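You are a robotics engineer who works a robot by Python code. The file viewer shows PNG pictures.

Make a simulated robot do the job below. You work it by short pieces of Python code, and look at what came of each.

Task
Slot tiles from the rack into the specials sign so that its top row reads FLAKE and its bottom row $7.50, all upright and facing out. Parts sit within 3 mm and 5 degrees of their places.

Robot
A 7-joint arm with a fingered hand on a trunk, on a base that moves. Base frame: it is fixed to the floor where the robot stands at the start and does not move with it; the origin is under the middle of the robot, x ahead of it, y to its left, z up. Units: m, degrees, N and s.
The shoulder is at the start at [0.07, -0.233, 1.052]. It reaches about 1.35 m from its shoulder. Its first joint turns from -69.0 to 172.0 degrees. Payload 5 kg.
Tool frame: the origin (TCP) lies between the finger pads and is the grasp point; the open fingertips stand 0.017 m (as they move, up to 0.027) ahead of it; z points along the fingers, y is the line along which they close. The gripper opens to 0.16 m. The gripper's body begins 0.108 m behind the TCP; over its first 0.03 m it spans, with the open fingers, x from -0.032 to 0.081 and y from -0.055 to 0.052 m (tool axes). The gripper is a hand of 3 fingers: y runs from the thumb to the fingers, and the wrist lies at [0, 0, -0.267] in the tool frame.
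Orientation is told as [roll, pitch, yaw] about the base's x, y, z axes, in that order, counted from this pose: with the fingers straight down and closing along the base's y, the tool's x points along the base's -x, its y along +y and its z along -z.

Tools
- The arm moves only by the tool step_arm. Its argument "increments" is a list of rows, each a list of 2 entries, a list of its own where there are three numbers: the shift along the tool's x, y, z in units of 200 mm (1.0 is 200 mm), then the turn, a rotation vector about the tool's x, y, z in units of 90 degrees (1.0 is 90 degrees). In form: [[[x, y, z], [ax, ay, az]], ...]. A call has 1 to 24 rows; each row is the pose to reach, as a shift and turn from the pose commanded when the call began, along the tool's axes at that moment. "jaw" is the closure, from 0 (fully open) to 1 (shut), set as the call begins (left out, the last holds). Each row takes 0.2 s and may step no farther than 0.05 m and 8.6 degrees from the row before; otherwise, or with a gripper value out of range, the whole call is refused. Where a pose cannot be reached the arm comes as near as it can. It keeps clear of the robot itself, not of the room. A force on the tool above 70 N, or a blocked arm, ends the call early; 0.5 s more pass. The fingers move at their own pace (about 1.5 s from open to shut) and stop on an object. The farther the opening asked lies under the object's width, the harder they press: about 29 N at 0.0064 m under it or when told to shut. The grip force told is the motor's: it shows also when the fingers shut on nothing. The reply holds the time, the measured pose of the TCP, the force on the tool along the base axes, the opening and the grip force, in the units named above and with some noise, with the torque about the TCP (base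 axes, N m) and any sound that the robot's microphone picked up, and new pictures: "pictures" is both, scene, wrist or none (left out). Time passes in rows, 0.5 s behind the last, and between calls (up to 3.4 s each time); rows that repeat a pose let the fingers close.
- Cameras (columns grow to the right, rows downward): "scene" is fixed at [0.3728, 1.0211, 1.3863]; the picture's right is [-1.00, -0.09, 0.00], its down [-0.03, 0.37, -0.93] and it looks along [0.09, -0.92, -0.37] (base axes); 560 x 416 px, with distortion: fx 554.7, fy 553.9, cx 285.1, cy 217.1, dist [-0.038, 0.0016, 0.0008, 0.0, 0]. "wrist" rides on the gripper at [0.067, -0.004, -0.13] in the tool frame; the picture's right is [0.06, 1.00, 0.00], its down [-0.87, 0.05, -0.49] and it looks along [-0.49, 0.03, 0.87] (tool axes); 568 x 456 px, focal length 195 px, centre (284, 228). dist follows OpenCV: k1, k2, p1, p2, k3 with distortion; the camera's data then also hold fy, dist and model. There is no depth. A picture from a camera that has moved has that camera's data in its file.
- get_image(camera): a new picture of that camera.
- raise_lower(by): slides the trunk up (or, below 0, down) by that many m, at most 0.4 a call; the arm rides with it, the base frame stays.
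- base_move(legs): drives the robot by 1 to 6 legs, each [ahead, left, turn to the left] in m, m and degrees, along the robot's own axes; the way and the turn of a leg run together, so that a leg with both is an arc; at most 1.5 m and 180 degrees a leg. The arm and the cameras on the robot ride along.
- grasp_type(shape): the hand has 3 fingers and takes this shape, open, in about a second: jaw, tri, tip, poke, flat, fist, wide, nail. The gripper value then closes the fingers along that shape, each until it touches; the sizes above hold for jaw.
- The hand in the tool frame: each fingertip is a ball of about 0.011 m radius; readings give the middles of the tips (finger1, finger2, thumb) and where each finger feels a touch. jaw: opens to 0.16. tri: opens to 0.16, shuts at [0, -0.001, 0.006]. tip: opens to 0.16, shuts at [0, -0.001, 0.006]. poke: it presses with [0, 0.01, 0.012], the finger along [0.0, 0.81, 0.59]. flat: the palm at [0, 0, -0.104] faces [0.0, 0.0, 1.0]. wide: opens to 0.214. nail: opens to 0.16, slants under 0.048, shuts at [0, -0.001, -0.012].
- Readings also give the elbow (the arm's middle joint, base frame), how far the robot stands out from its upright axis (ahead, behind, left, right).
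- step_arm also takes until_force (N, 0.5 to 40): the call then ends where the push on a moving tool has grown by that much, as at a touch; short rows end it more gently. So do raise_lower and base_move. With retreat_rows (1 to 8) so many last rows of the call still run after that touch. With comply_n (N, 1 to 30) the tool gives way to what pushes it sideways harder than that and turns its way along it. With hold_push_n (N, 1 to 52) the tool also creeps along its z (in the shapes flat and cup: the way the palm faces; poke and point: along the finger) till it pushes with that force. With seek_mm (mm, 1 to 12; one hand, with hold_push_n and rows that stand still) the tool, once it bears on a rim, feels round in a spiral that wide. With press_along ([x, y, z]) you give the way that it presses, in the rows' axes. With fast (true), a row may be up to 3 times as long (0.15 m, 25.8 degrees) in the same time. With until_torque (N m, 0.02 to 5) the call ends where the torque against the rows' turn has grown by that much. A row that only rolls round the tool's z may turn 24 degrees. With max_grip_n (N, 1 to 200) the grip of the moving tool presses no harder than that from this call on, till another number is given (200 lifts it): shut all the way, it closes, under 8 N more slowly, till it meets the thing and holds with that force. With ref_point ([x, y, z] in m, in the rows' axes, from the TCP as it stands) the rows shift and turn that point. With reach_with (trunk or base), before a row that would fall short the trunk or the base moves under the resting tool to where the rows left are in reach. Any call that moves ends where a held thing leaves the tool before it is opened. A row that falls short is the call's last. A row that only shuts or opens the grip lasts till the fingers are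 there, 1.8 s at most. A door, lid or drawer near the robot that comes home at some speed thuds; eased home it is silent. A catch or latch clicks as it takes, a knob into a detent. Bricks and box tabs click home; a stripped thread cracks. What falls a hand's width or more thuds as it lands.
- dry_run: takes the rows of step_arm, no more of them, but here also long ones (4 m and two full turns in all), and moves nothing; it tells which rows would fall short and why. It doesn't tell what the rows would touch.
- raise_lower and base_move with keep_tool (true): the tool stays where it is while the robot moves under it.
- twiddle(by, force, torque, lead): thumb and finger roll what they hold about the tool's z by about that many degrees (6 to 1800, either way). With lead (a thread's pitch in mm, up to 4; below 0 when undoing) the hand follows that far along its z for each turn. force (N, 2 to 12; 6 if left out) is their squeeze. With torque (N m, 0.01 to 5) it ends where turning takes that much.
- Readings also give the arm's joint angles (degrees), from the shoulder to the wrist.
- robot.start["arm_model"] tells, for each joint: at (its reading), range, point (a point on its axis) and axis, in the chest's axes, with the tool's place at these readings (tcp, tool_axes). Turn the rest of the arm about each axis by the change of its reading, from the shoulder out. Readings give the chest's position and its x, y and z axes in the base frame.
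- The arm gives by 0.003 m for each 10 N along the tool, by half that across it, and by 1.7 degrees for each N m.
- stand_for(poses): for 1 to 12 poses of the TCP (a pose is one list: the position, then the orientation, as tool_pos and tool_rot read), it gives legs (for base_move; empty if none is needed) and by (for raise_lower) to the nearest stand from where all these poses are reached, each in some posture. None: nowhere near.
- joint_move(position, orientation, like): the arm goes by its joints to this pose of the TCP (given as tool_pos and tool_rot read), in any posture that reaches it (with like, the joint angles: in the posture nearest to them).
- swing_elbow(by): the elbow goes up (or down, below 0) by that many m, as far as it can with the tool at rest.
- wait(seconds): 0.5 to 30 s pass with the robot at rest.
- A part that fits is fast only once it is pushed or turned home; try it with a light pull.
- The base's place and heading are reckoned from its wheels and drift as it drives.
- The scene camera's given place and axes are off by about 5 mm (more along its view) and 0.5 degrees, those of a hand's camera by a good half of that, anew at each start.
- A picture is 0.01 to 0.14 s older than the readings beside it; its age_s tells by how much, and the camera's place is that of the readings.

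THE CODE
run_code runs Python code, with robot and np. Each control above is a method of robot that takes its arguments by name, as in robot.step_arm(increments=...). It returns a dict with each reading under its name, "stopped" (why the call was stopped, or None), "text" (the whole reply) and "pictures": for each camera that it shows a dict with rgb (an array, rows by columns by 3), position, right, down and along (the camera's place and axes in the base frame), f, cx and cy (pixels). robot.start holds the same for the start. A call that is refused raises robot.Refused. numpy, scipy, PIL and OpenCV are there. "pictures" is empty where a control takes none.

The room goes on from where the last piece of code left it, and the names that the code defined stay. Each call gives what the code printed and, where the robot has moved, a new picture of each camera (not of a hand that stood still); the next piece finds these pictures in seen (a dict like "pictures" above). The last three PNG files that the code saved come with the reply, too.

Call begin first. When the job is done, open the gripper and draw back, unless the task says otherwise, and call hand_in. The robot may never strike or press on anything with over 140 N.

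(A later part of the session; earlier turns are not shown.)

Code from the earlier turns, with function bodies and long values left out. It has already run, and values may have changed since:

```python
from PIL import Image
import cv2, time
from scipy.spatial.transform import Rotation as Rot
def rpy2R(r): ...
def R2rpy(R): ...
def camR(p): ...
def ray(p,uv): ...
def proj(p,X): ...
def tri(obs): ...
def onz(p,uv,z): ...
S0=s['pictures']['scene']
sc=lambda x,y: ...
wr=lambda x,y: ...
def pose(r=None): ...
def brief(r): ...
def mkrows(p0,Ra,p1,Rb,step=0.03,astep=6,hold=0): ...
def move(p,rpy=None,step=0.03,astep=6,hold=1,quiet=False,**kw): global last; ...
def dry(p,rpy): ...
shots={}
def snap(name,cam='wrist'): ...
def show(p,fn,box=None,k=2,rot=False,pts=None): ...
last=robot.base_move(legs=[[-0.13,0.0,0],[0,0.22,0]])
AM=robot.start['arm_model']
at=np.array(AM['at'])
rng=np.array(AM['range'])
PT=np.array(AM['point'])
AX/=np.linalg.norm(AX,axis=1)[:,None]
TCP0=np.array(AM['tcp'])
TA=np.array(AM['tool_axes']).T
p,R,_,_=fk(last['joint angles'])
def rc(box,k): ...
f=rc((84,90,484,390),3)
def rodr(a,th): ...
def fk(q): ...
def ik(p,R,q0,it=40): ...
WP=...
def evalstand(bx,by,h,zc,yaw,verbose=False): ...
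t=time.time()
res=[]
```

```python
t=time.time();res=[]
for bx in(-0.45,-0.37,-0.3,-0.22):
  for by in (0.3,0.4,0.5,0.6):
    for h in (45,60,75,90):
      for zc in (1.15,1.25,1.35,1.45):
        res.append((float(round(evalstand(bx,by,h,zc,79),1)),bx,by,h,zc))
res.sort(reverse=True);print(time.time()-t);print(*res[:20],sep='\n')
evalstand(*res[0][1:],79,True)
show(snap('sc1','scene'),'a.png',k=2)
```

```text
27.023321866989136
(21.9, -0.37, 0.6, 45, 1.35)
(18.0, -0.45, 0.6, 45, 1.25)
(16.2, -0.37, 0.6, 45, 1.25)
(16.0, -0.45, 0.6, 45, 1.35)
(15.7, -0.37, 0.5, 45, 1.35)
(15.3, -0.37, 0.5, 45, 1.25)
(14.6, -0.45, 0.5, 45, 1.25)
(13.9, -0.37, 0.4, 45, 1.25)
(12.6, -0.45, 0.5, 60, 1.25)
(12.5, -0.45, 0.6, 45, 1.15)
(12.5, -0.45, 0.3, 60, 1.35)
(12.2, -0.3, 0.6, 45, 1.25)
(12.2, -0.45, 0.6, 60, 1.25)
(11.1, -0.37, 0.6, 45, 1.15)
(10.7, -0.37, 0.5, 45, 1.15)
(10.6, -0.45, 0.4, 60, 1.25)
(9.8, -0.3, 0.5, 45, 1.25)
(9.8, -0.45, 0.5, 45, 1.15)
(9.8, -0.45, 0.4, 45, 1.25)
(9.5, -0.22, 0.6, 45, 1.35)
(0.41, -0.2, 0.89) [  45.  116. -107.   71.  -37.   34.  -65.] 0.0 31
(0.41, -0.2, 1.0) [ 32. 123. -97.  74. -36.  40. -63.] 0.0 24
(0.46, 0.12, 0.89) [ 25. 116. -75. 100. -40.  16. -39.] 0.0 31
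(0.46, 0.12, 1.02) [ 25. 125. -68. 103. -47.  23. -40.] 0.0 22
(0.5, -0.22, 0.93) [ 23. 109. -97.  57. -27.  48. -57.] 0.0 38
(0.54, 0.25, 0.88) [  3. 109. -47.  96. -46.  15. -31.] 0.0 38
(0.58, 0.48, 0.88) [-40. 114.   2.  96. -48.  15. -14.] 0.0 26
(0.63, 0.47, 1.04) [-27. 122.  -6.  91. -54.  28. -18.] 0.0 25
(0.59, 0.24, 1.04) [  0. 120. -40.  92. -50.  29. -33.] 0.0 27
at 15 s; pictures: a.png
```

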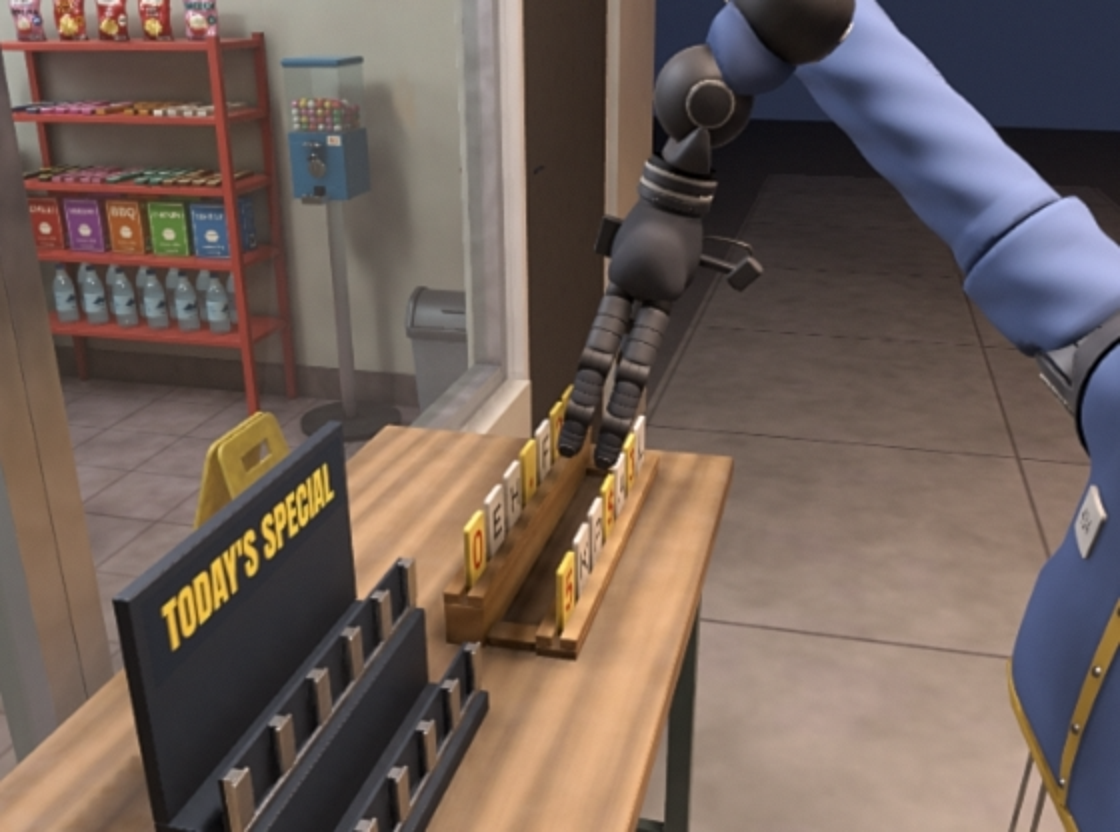

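```python
move([0.40,0.0,1.12],[0,-5,0]); 
move([0.40,0.0,1.12],[0,-15,120],astep=8); snap('fl'); print(last['joint angles'])
show(shots['fl'],'a.png',k=2,rot=True,pts=proj(shots['fl'],[[-0.35+0.3*np.cos(a),0.57+0.3*np.sin(a),0] for a in np.linspace(0,6.28,24)]))
```

```text
t 16.7 pos [0.3992, 0.0021, 1.121] rot [0.3, -4.9, -0.3] F [-0.4, 0.2, -0.3] T [0.02, 0.05, -0.01] w 0.1602 g 0.1 stop None
t 20.3 pos [0.4008, -0.0016, 1.1194] rot [-0.3, -14.9, 120.4] F [-0.4, 0.0, 0.1] T [-0.02, 0.01, 0.01] w 0.1602 g 0.1 stop None
[-15.7, 137.9, 45.0, 119.9, -63.4, 60.4, -46.7]
at 20 s; pictures: scene, wrist, a.png
```

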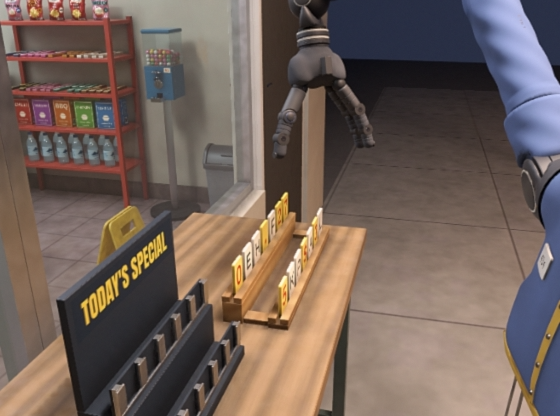

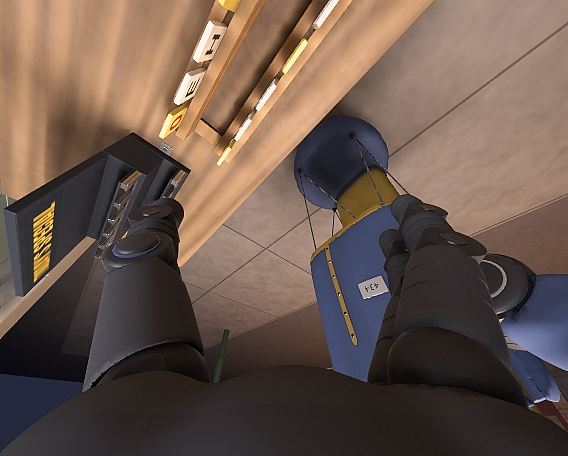

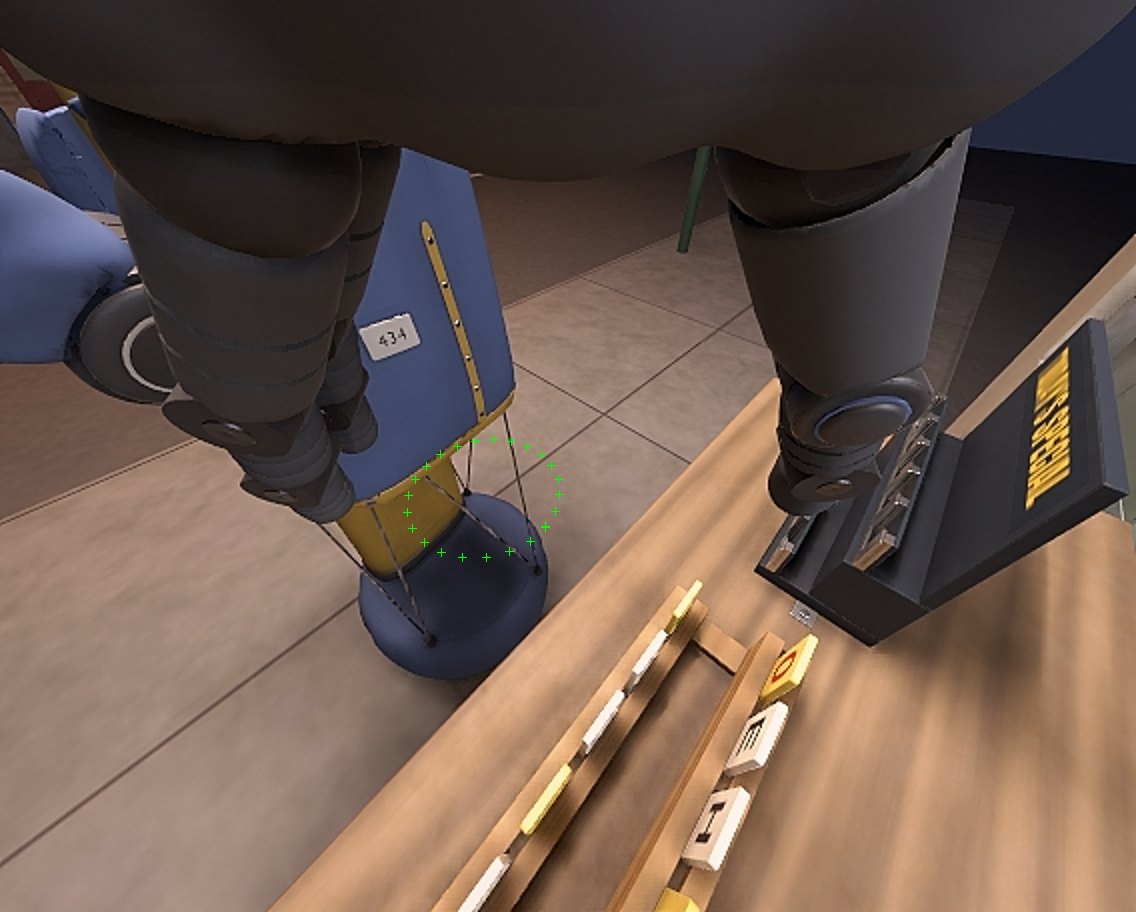

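```python
move([0.40,0.0,1.16],[0,0,79],astep=8)
last=robot.raise_lower(by=0.12,keep_tool=True); brief(last); print(last['joint angles'])
last=robot.base_move(legs=[[-0.2,0.34,42]],keep_tool=True); print(last['text'])
```

```text
t 22.1 pos [0.3991, 0.0014, 1.1601] rot [0.2, 0.2, 78.7] F [0.6, 0.4, 0.0] T [-0.01, -0.03, 0.0] w 0.1602 g 0.0 stop None
t 24.6 pos [0.3993, 0.0015, 1.1585] rot [0.3, 0.2, 78.9] F [-0.1, 0.1, 0.1] T [0.02, -0.02, 0.03] w 0.1602 g 0.0 stop None
[-20.5, 141.4, 49.1, 128.9, -66.2, 44.8, 1.2]
time_s: 33.1
tool_pos: [0.4061, 0.0084, 1.1593]
tool_rot: [0.1, 0.2, 79.3]
wrist_force: [0.1, 0.1, -0.2]
torque: [0.03, -0.02, 0.01]
width: 0.1602
grasp_force: 0.1
shape: jaw
fingertips: [[0.0155, 0.0901, 0.0061], [-0.015, 0.0904, 0.0065], [0.0003, -0.0916, 0.0046]]
joint angles: [25.3, 132.9, -36.2, 93.8, -83.8, 37.4, -53.8]
elbow: [-0.0273, -0.0653, 1.5166]
trunk travel left (down, up): [-0.562, 0.378]
robot x, y, heading: [-0.4325, 0.4628, 41.9]
stands out: [0.391, 0.28, 0.28, 0.99]
chest position: [-0.4273, 0.4576, 1.1732]
chest axes: [[0.7381, 0.6747, -0.0004], [-0.6747, 0.7381, 0.0031], [0.0024, -0.0021, 1.0]]
at 33 s; pictures: scene, wrist
```

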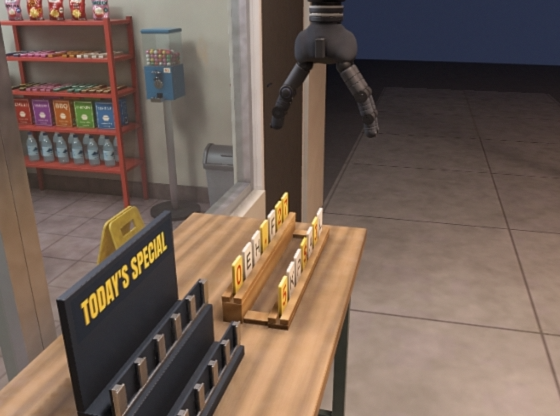

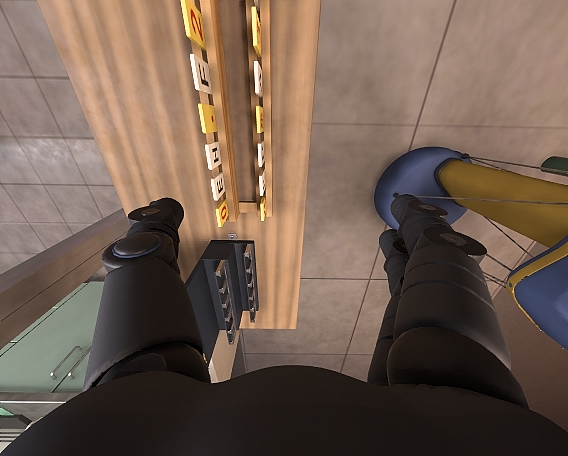

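```python
last=robot.raise_lower(by=0.16,keep_tool=True); brief(last); print(last['joint angles'])
last=robot.base_move(legs=[[0.14,0.018,0]],keep_tool=True); print(last['text'])
def drypath(wps,start=None):
    p0,Ra=pose();rows=[]
    for p,rpy in wps:
        Rb=rpy2R(rpy);rows.append([list(Ra.T@(np.array(p)-p0)/0.2),list(Rot.from_matrix(Ra.T@Rb).as_rotvec(degrees=True)/90)])
    print(robot.dry_run(increments=rows)['text'])
Y=[0,0,79]
drypath([((0.41,-0.2,1.03),Y),((0.41,-0.2,0.89),Y),((0.41,-0.2,1.03),Y),((0.5,-0.22,1.03),Y),((0.46,0.12,1.03),Y),((0.46,0.12,0.89),Y),((0.46,0.12,1.05),Y),((0.63,0.47,1.05),Y),((0.58,0.48,1.0),Y),((0.58,0.48,0.88),Y),((0.54,0.25,0.88),Y)])
```

```text
t 36.1 pos [0.4055, 0.0086, 1.1585] rot [0.1, 0.2, 79.3] F [0.1, 0.4, 0.1] T [-0.01, -0.03, 0.0] w 0.1602 g 0.1 stop None
[33.2, 125.2, -48.3, 101.5, -74.7, 26.1, -45.5]
time_s: 39.4
tool_pos: [0.4046, 0.0063, 1.1602]
tool_rot: [0.1, 0.1, 79.4]
wrist_force: [0.1, 1.1, 0.4]
torque: [-0.01, 0.01, -0.01]
width: 0.1602
grasp_force: 0.0
shape: jaw
fingertips: [[0.0155, 0.0901, 0.0061], [-0.015, 0.0904, 0.0065], [0.0003, -0.0916, 0.0046]]
joint angles: [41.6, 135.1, -63.4, 104.6, -70.2, 27.7, -54.4]
elbow: [-0.0211, -0.0283, 1.6225]
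trunk travel left (down, up): [-0.721, 0.219]
robot x, y, heading: [-0.3402, 0.5698, 42.5]
stands out: [0.28, 0.28, 0.28, 1.008]
chest position: [-0.3372, 0.564, 1.3316]
chest axes: [[0.737, 0.6759, -0.0002], [-0.6759, 0.737, 0.0031], [0.0022, -0.0021, 1.0]]
every row is in reach
fingertips at the last pose, as now bent (base frame): [[0.449, 0.253, 0.874], [0.455, 0.282, 0.873], [0.631, 0.233, 0.875]]
at 39 s; pictures: scene, wrist
```

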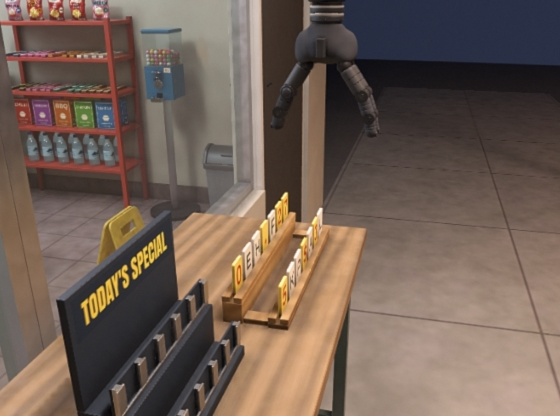

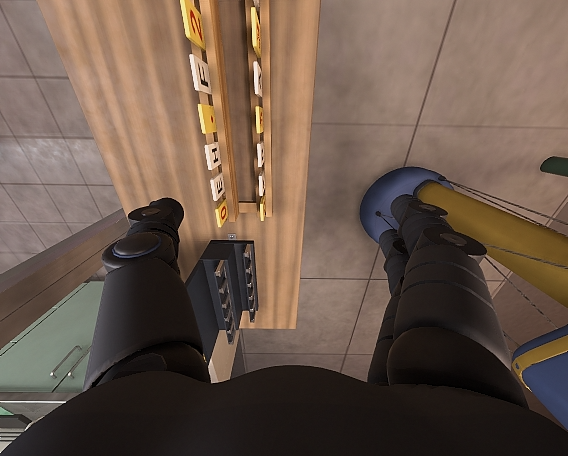

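```python
Z=[[0,0,0],[0,0,0]]
def grip(j,n=3,**kw):
    global last
    last=robot.step_arm(increments=[Z]*n,jaw=j,**kw); return last
move([0.42,0.25,1.08],Y)
ims=[];ims2=[]
for shp in ('jaw','tri','tip'):
    last=robot.grasp_type(shape=shp)
    for j in (0.8,0.95):
        grip(j);print(shp,j,last['width'],last['fingertips'],last['grasp_force'])
        a=snap('tmp','scene')['rgb'][60:280,220:390];ims.append(a)
        ims2.append(snap('tmp')['rgb'][150:370,199:369])
Image.fromarray(np.vstack([np.hstack(ims),np.hstack(ims2)])).resize((2040,880),Image.BICUBIC).save('a.png')
```

```text
t 41.9 pos [0.4206, 0.2499, 1.0788] rot [0.1, 0.1, 79.4] F [-0.6, 0.6, -0.2] T [-0.03, 0.01, -0.01] w 0.1602 g 0.1 stop None
jaw 0.8 0.031 [[0.0141, 0.025, 0.006], [-0.0146, 0.0257, 0.0055], [-0.0002, -0.0272, 0.0051]] 0.2
jaw 0.95 0.0082 [[0.0154, 0.0142, 0.0064], [-0.0148, 0.0138, 0.0058], [-0.0002, -0.0163, 0.0058]] 0.2
tri 0.8 0.0321 [[0.0146, 0.0265, 0.0063], [-0.0148, 0.0257, 0.0056], [-0.0002, -0.0276, 0.0042]] 0.0
tri 0.95 0.0083 [[0.0155, 0.0146, 0.005], [-0.0146, 0.0152, 0.0066], [0.0006, -0.0159, 0.0047]] 0.1
tip 0.8 0.0326 [[0.015, 0.026, 0.0058], [-0.0146, 0.0259, 0.0056], [0.0003, -0.028, 0.0041]] 0.1
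tip 0.95 0.0076 [[0.0151, 0.0137, 0.0054], [-0.015, 0.0145, 0.0058], [-0.0003, -0.0152, 0.0051]] 0.0
at 60 s; pictures: scene, wrist
```

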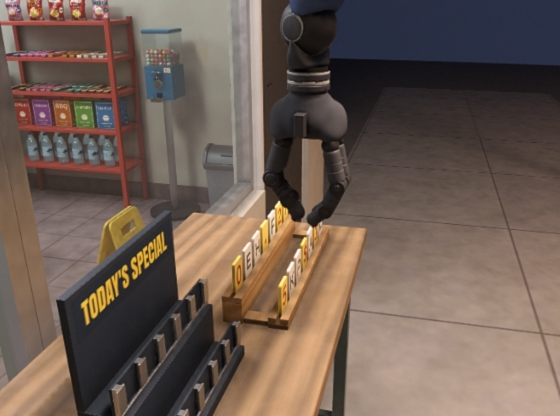

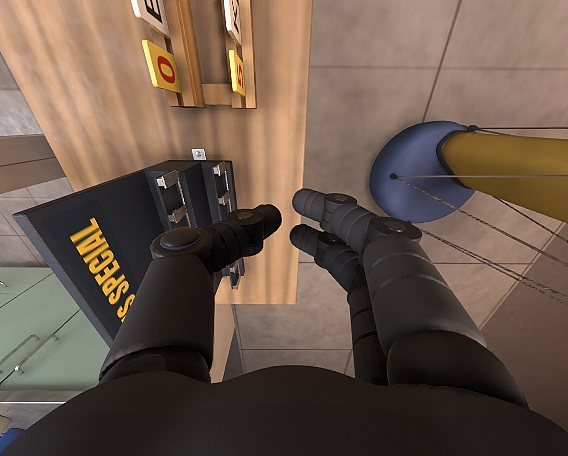

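View /workdir/runs/start0/a.png

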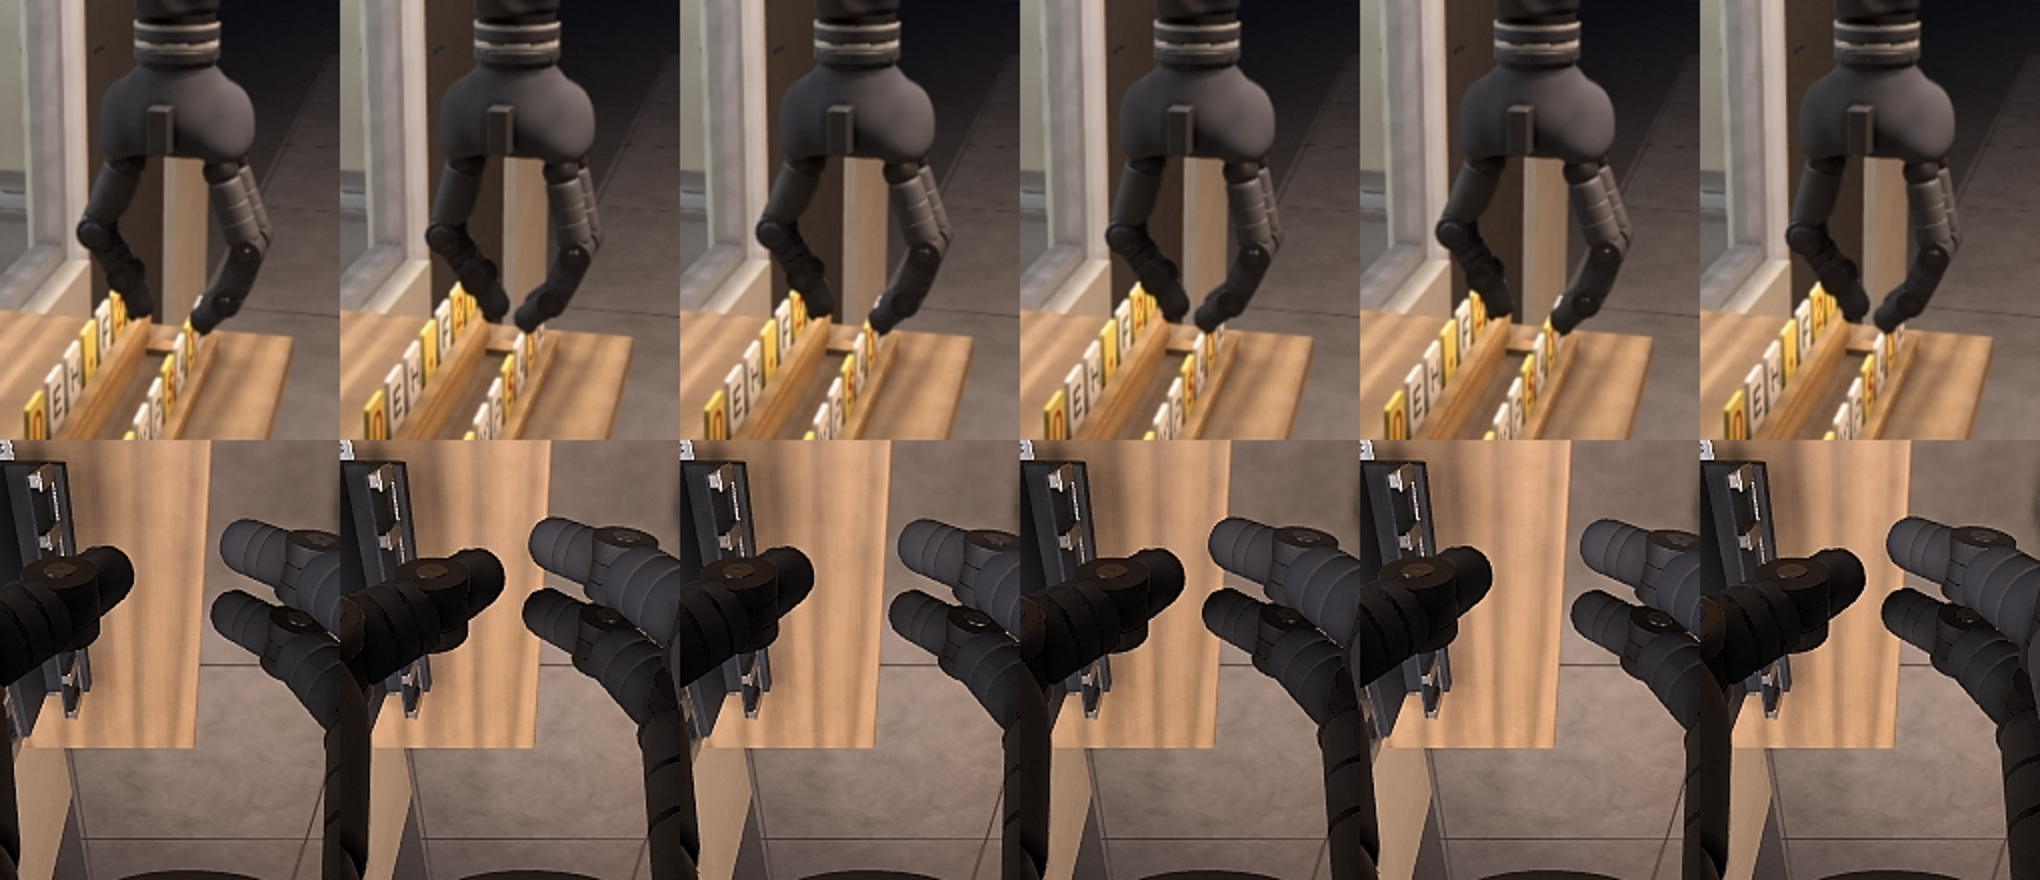

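```python
last=robot.grasp_type(shape='jaw')
def snap(name,cam='wrist'):
    r=robot.get_image(camera=cam); p=r['pictures'][cam]; p['tool']=pose(r if 'tool_pos' in r else last); shots[name]=p; return p
move([0.45,0.12,1.08],Y,jaw=0.0)
move([0.56,0.13,1.02],[0,-15,79],hold=3); snap('v1')
move([0.52,0.2,1.06],[0,0,-11],astep=8)
move([0.55,0.29,1.01],[0,0,-11],hold=3); snap('v2')
move([0.575,0.42,1.01],[0,0,-11],hold=3); snap('v3'); print(last['joint angles'])
show(shots['v1'],'a.png',box=(134,100,434,340),k=4,rot=True)
show(shots['v2'],'b.png',box=(134,100,434,340),k=4,rot=True)
show(shots['v3'],'c.png',box=(134,100,434,340),k=4,rot=True)
print(robot.get_image(camera='wrist').keys())
```

```text
t 62.0 pos [0.4511, 0.1204, 1.08] rot [0.2, -0.3, 79.2] F [0.8, 0.2, 0.1] T [0.01, 0.0, -0.03] w 0.1597 g 0.0 stop None
t 63.8 pos [0.561, 0.1299, 1.0197] rot [-0.3, -15.0, 79.1] F [-0.5, 0.5, 0.3] T [-0.03, -0.04, -0.01] w 0.1597 g 0.1 stop None
t 66.7 pos [0.519, 0.1996, 1.0601] rot [-0.3, 0.0, -11.0] F [0.0, 0.0, 0.0] T [0.02, 0.01, -0.02] w 0.1597 g 0.1 stop None
t 68.1 pos [0.5504, 0.2912, 1.0101] rot [0.2, 0.0, -11.1] F [0.1, 0.6, 0.3] T [0.0, -0.03, -0.02] w 0.1597 g 0.0 stop None
t 71.1 pos [0.5739, 0.4201, 1.0111] rot [0.0, 0.0, -10.9] F [-0.4, 0.9, 0.1] T [-0.03, 0.04, -0.01] w 0.1597 g 0.2 stop None
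[-17.9, 110.1, 2.1, 102.9, -69.5, 14.7, 72.7]
dict_keys(['stopped', 'text', 'taken', 'pictures'])
at 71 s; pictures: scene, wrist, a.png, b.png, c.png
```

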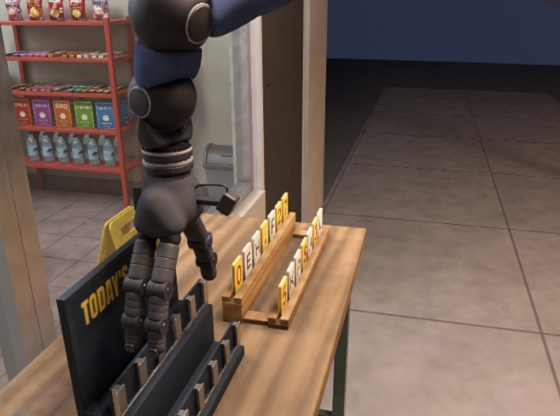

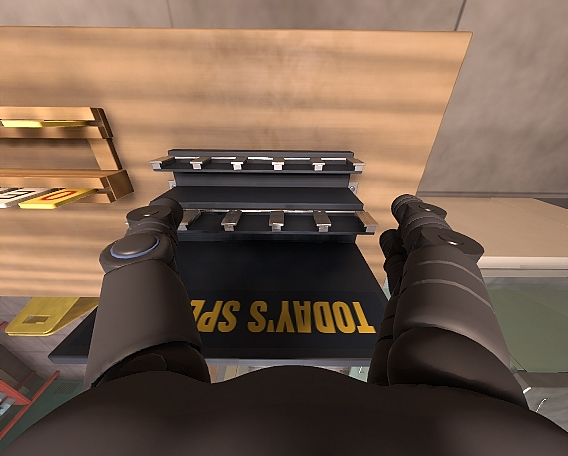

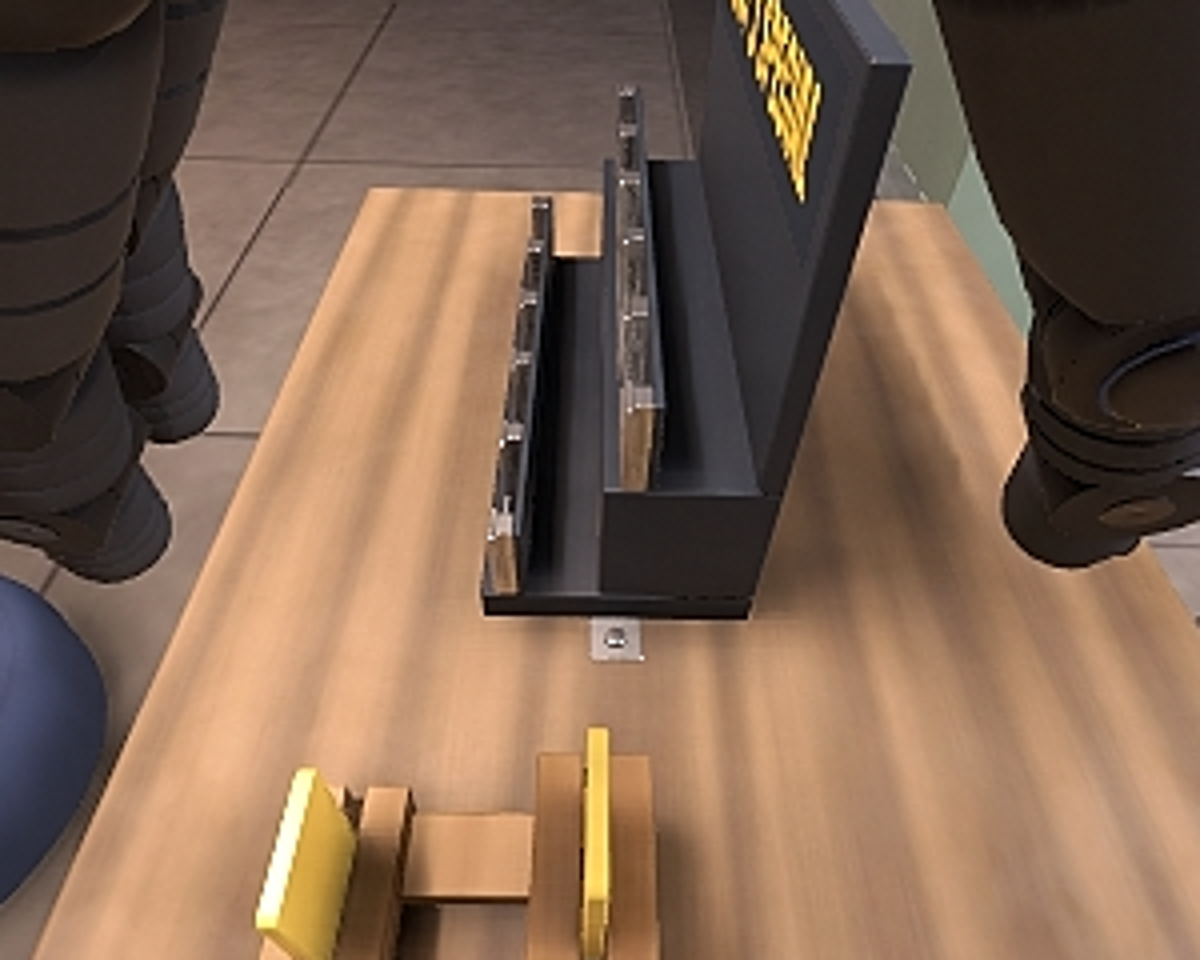

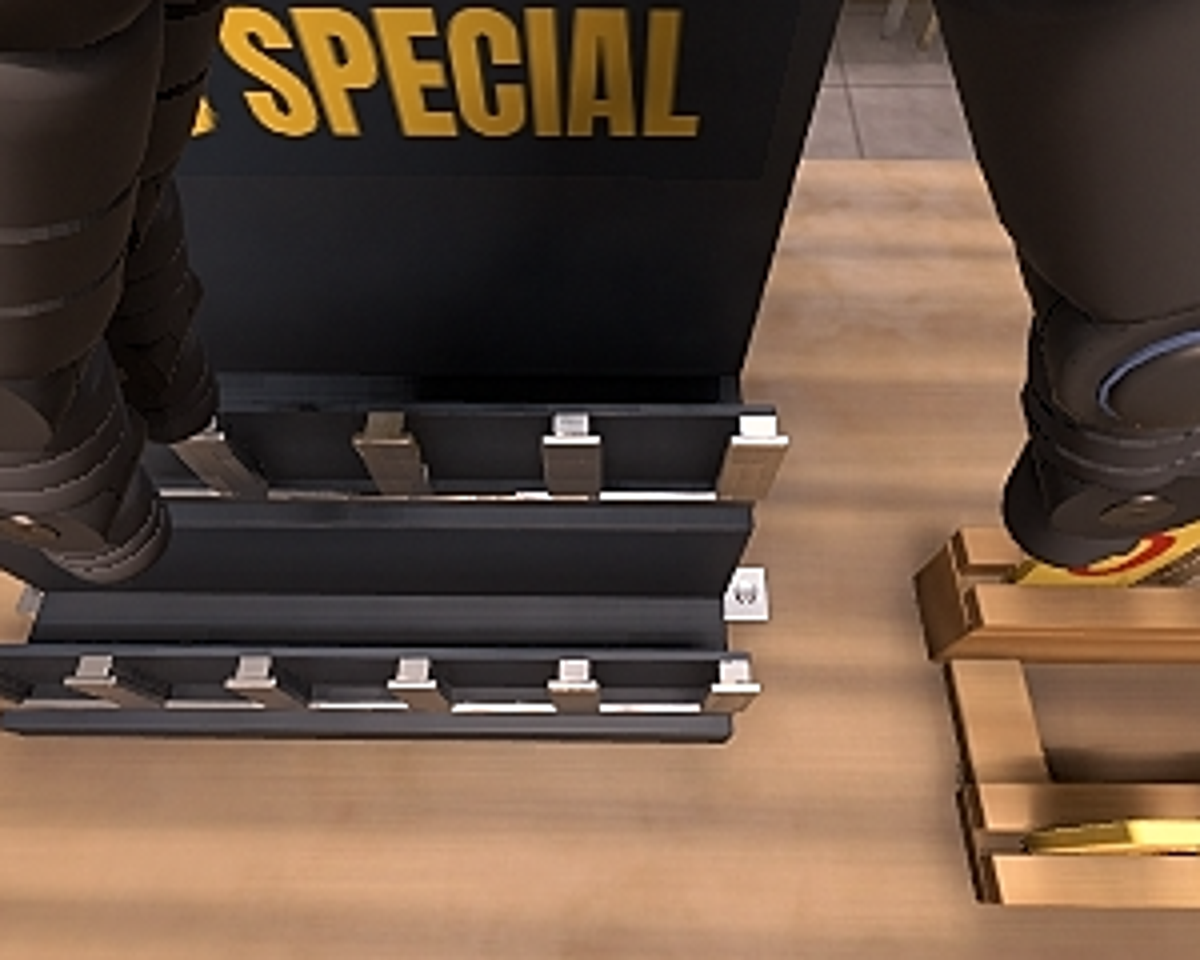

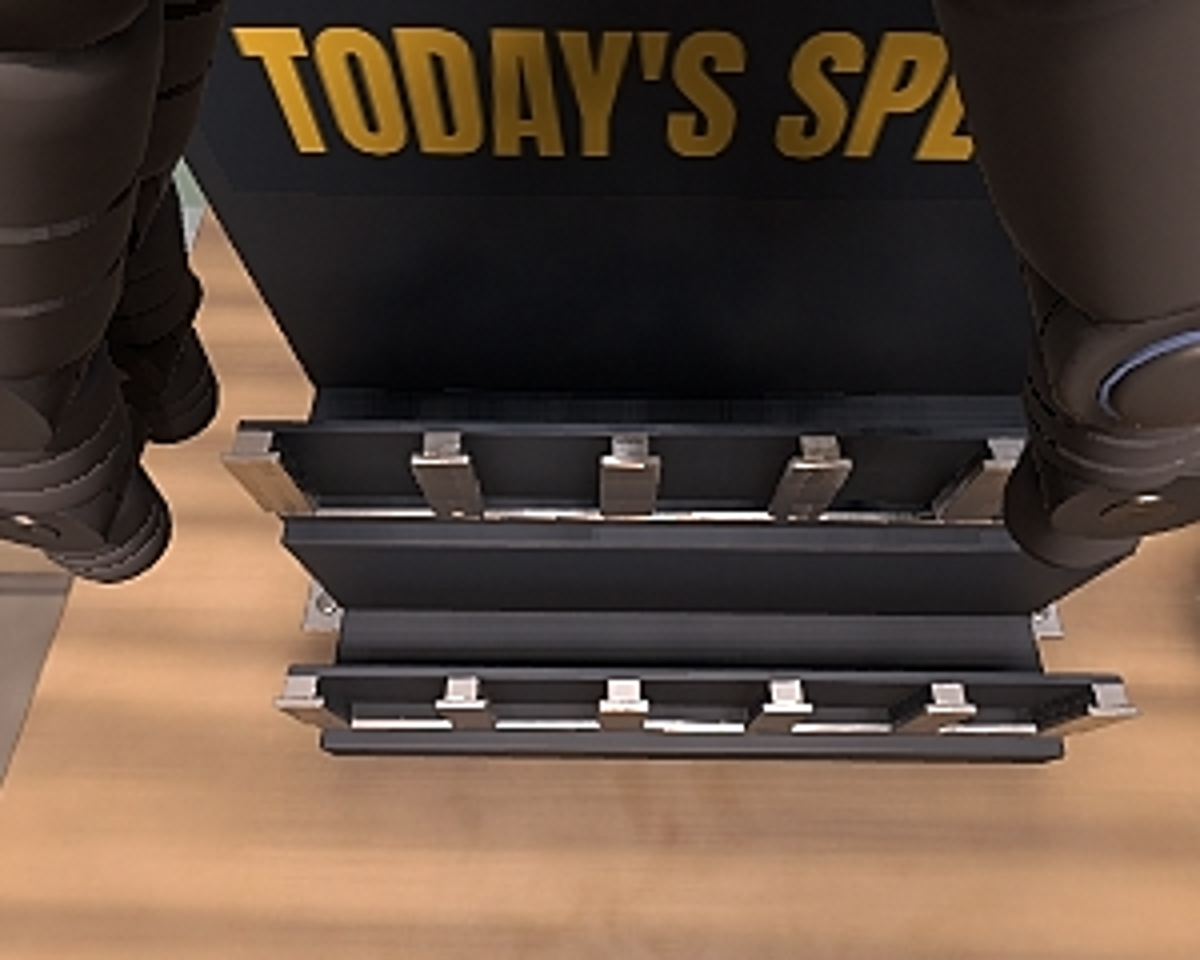

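```python
move([0.50,0.38,1.01],[0,-25,-11],quiet=True)
move([0.49,0.38,0.95],[0,-35,-11],hold=3); snap('v4')
move([0.50,0.36,1.11],[0,0,-11],quiet=True)
move([0.66,0.34,1.11],[0,0,-11],hold=3); snap('v5')
show(shots['v4'],'a.png',box=(134,80,434,320),k=4,rot=True)
show(shots['v5'],'b.png',box=(134,20,434,260),k=4,rot=True)
move([0.52,0.1,1.11],[0,0,-11],quiet=True)
move([0.47,0.04,0.97],[0,0,-11],hold=3); snap('v6')
move([0.44,-0.12,0.97],[0,0,-11],hold=3); snap('v7');print(last['joint angles'])
show(shots['v6'],'c.png',box=(134,60,434,300),k=4,rot=True)
```

```text
t 74.2 pos [0.4884, 0.3791, 0.9508] rot [-0.4, -35.0, -10.8] F [-0.2, 0.7, 0.1] T [-0.04, -0.01, 0.0] w 0.1597 g 0.0 stop None
t 78.1 pos [0.6588, 0.338, 1.1112] rot [-0.2, -0.2, -11.0] F [-0.1, 0.1, 0.1] T [0.01, -0.01, -0.01] w 0.1597 g 0.0 stop None
t 82.5 pos [0.4699, 0.0406, 0.97] rot [0.1, 0.2, -10.9] F [0.0, 0.1, 0.3] T [0.0, -0.01, 0.02] w 0.1596 g 0.1 stop None
t 85.1 pos [0.4402, -0.1212, 0.9716] rot [0.1, 0.1, -10.9] F [0.3, 0.8, 0.3] T [-0.02, -0.04, 0.01] w 0.1596 g 0.1 stop None
[30.9, 124.8, -84.5, 90.1, -41.6, 29.2, 33.9]
at 85 s; pictures: scene, wrist, a.png, b.png, c.png
```

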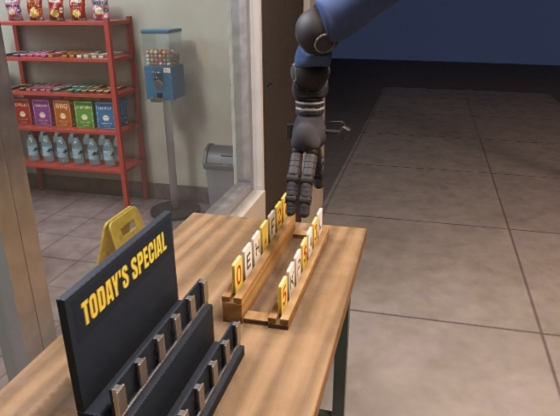

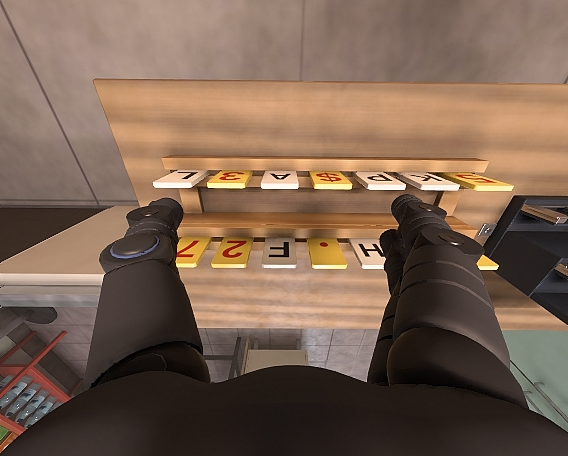

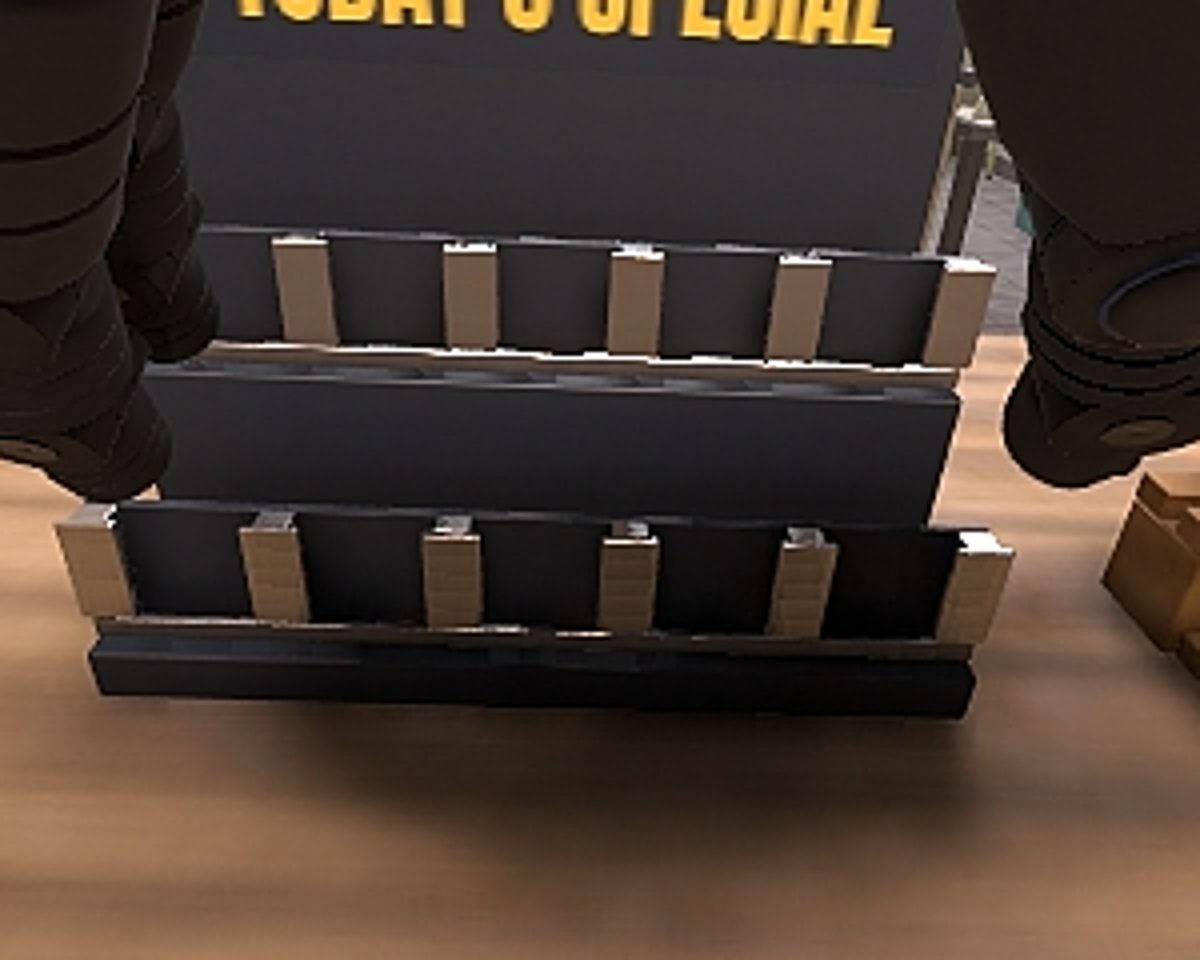

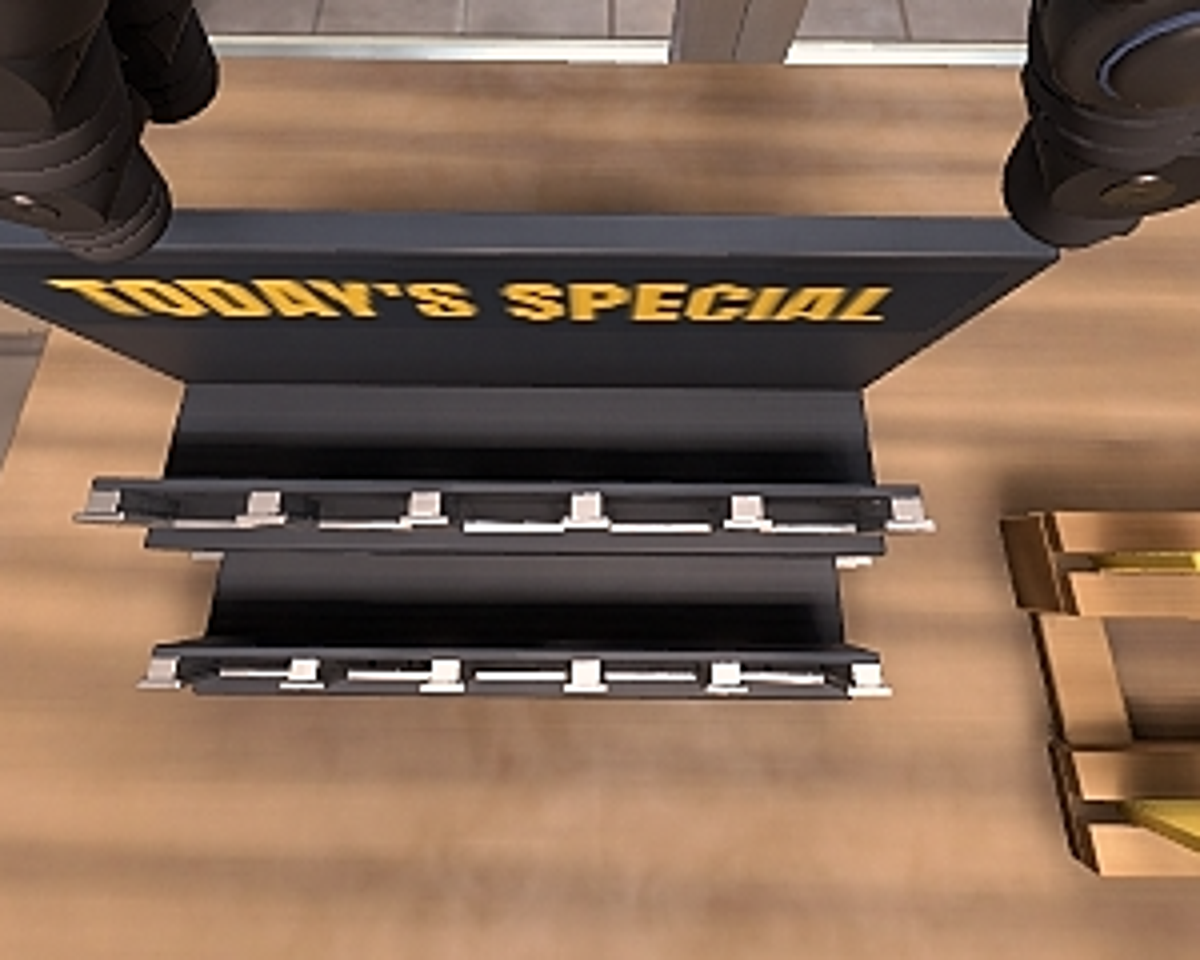

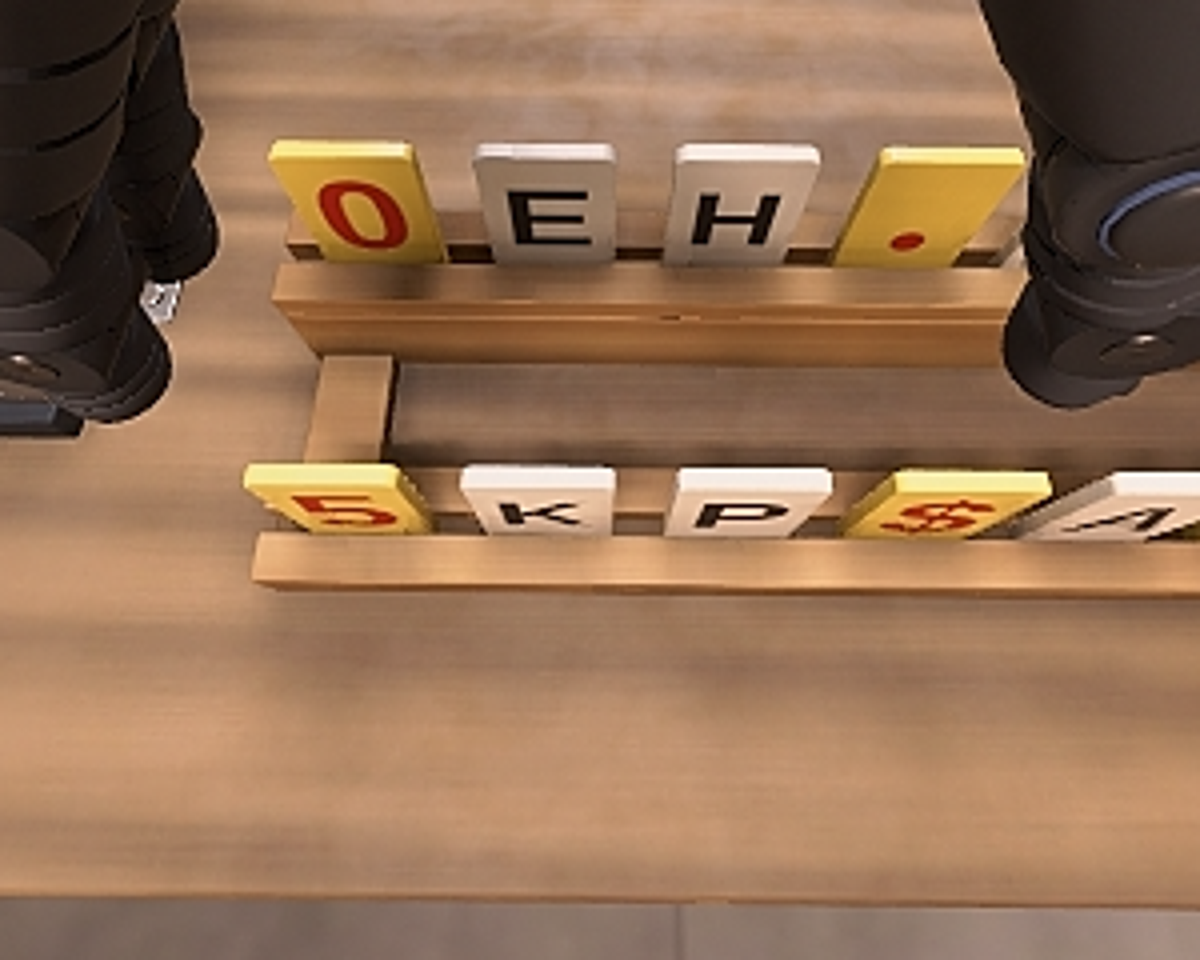

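```python
show(shots['v7'],'a.png',box=(134,100,534,320),k=3,rot=True)
move([0.44,-0.1,1.0],Y,astep=8,quiet=True)
move([0.42,-0.1,0.98],Y,hold=3); snap('v8')
move([0.45,0.07,0.98],Y,hold=3); snap('v9')
show(shots['v8'],'b.png',box=(134,0,434,300),k=4,rot=True)
show(shots['v9'],'c.png',box=(134,0,434,300),k=4,rot=True)
```

```text
t 88.8 pos [0.4206, -0.1, 0.9802] rot [0.0, 0.3, 78.8] F [0.1, -0.8, 0.2] T [-0.04, -0.01, -0.01] w 0.1596 g 0.1 stop None
t 91.6 pos [0.4501, 0.0681, 0.9803] rot [-0.3, -0.4, 78.7] F [1.3, 1.3, -0.3] T [-0.01, 0.02, 0.03] w 0.1596 g 0.0 stop None
at 92 s; pictures: scene, wrist, a.png, b.png, c.png
```

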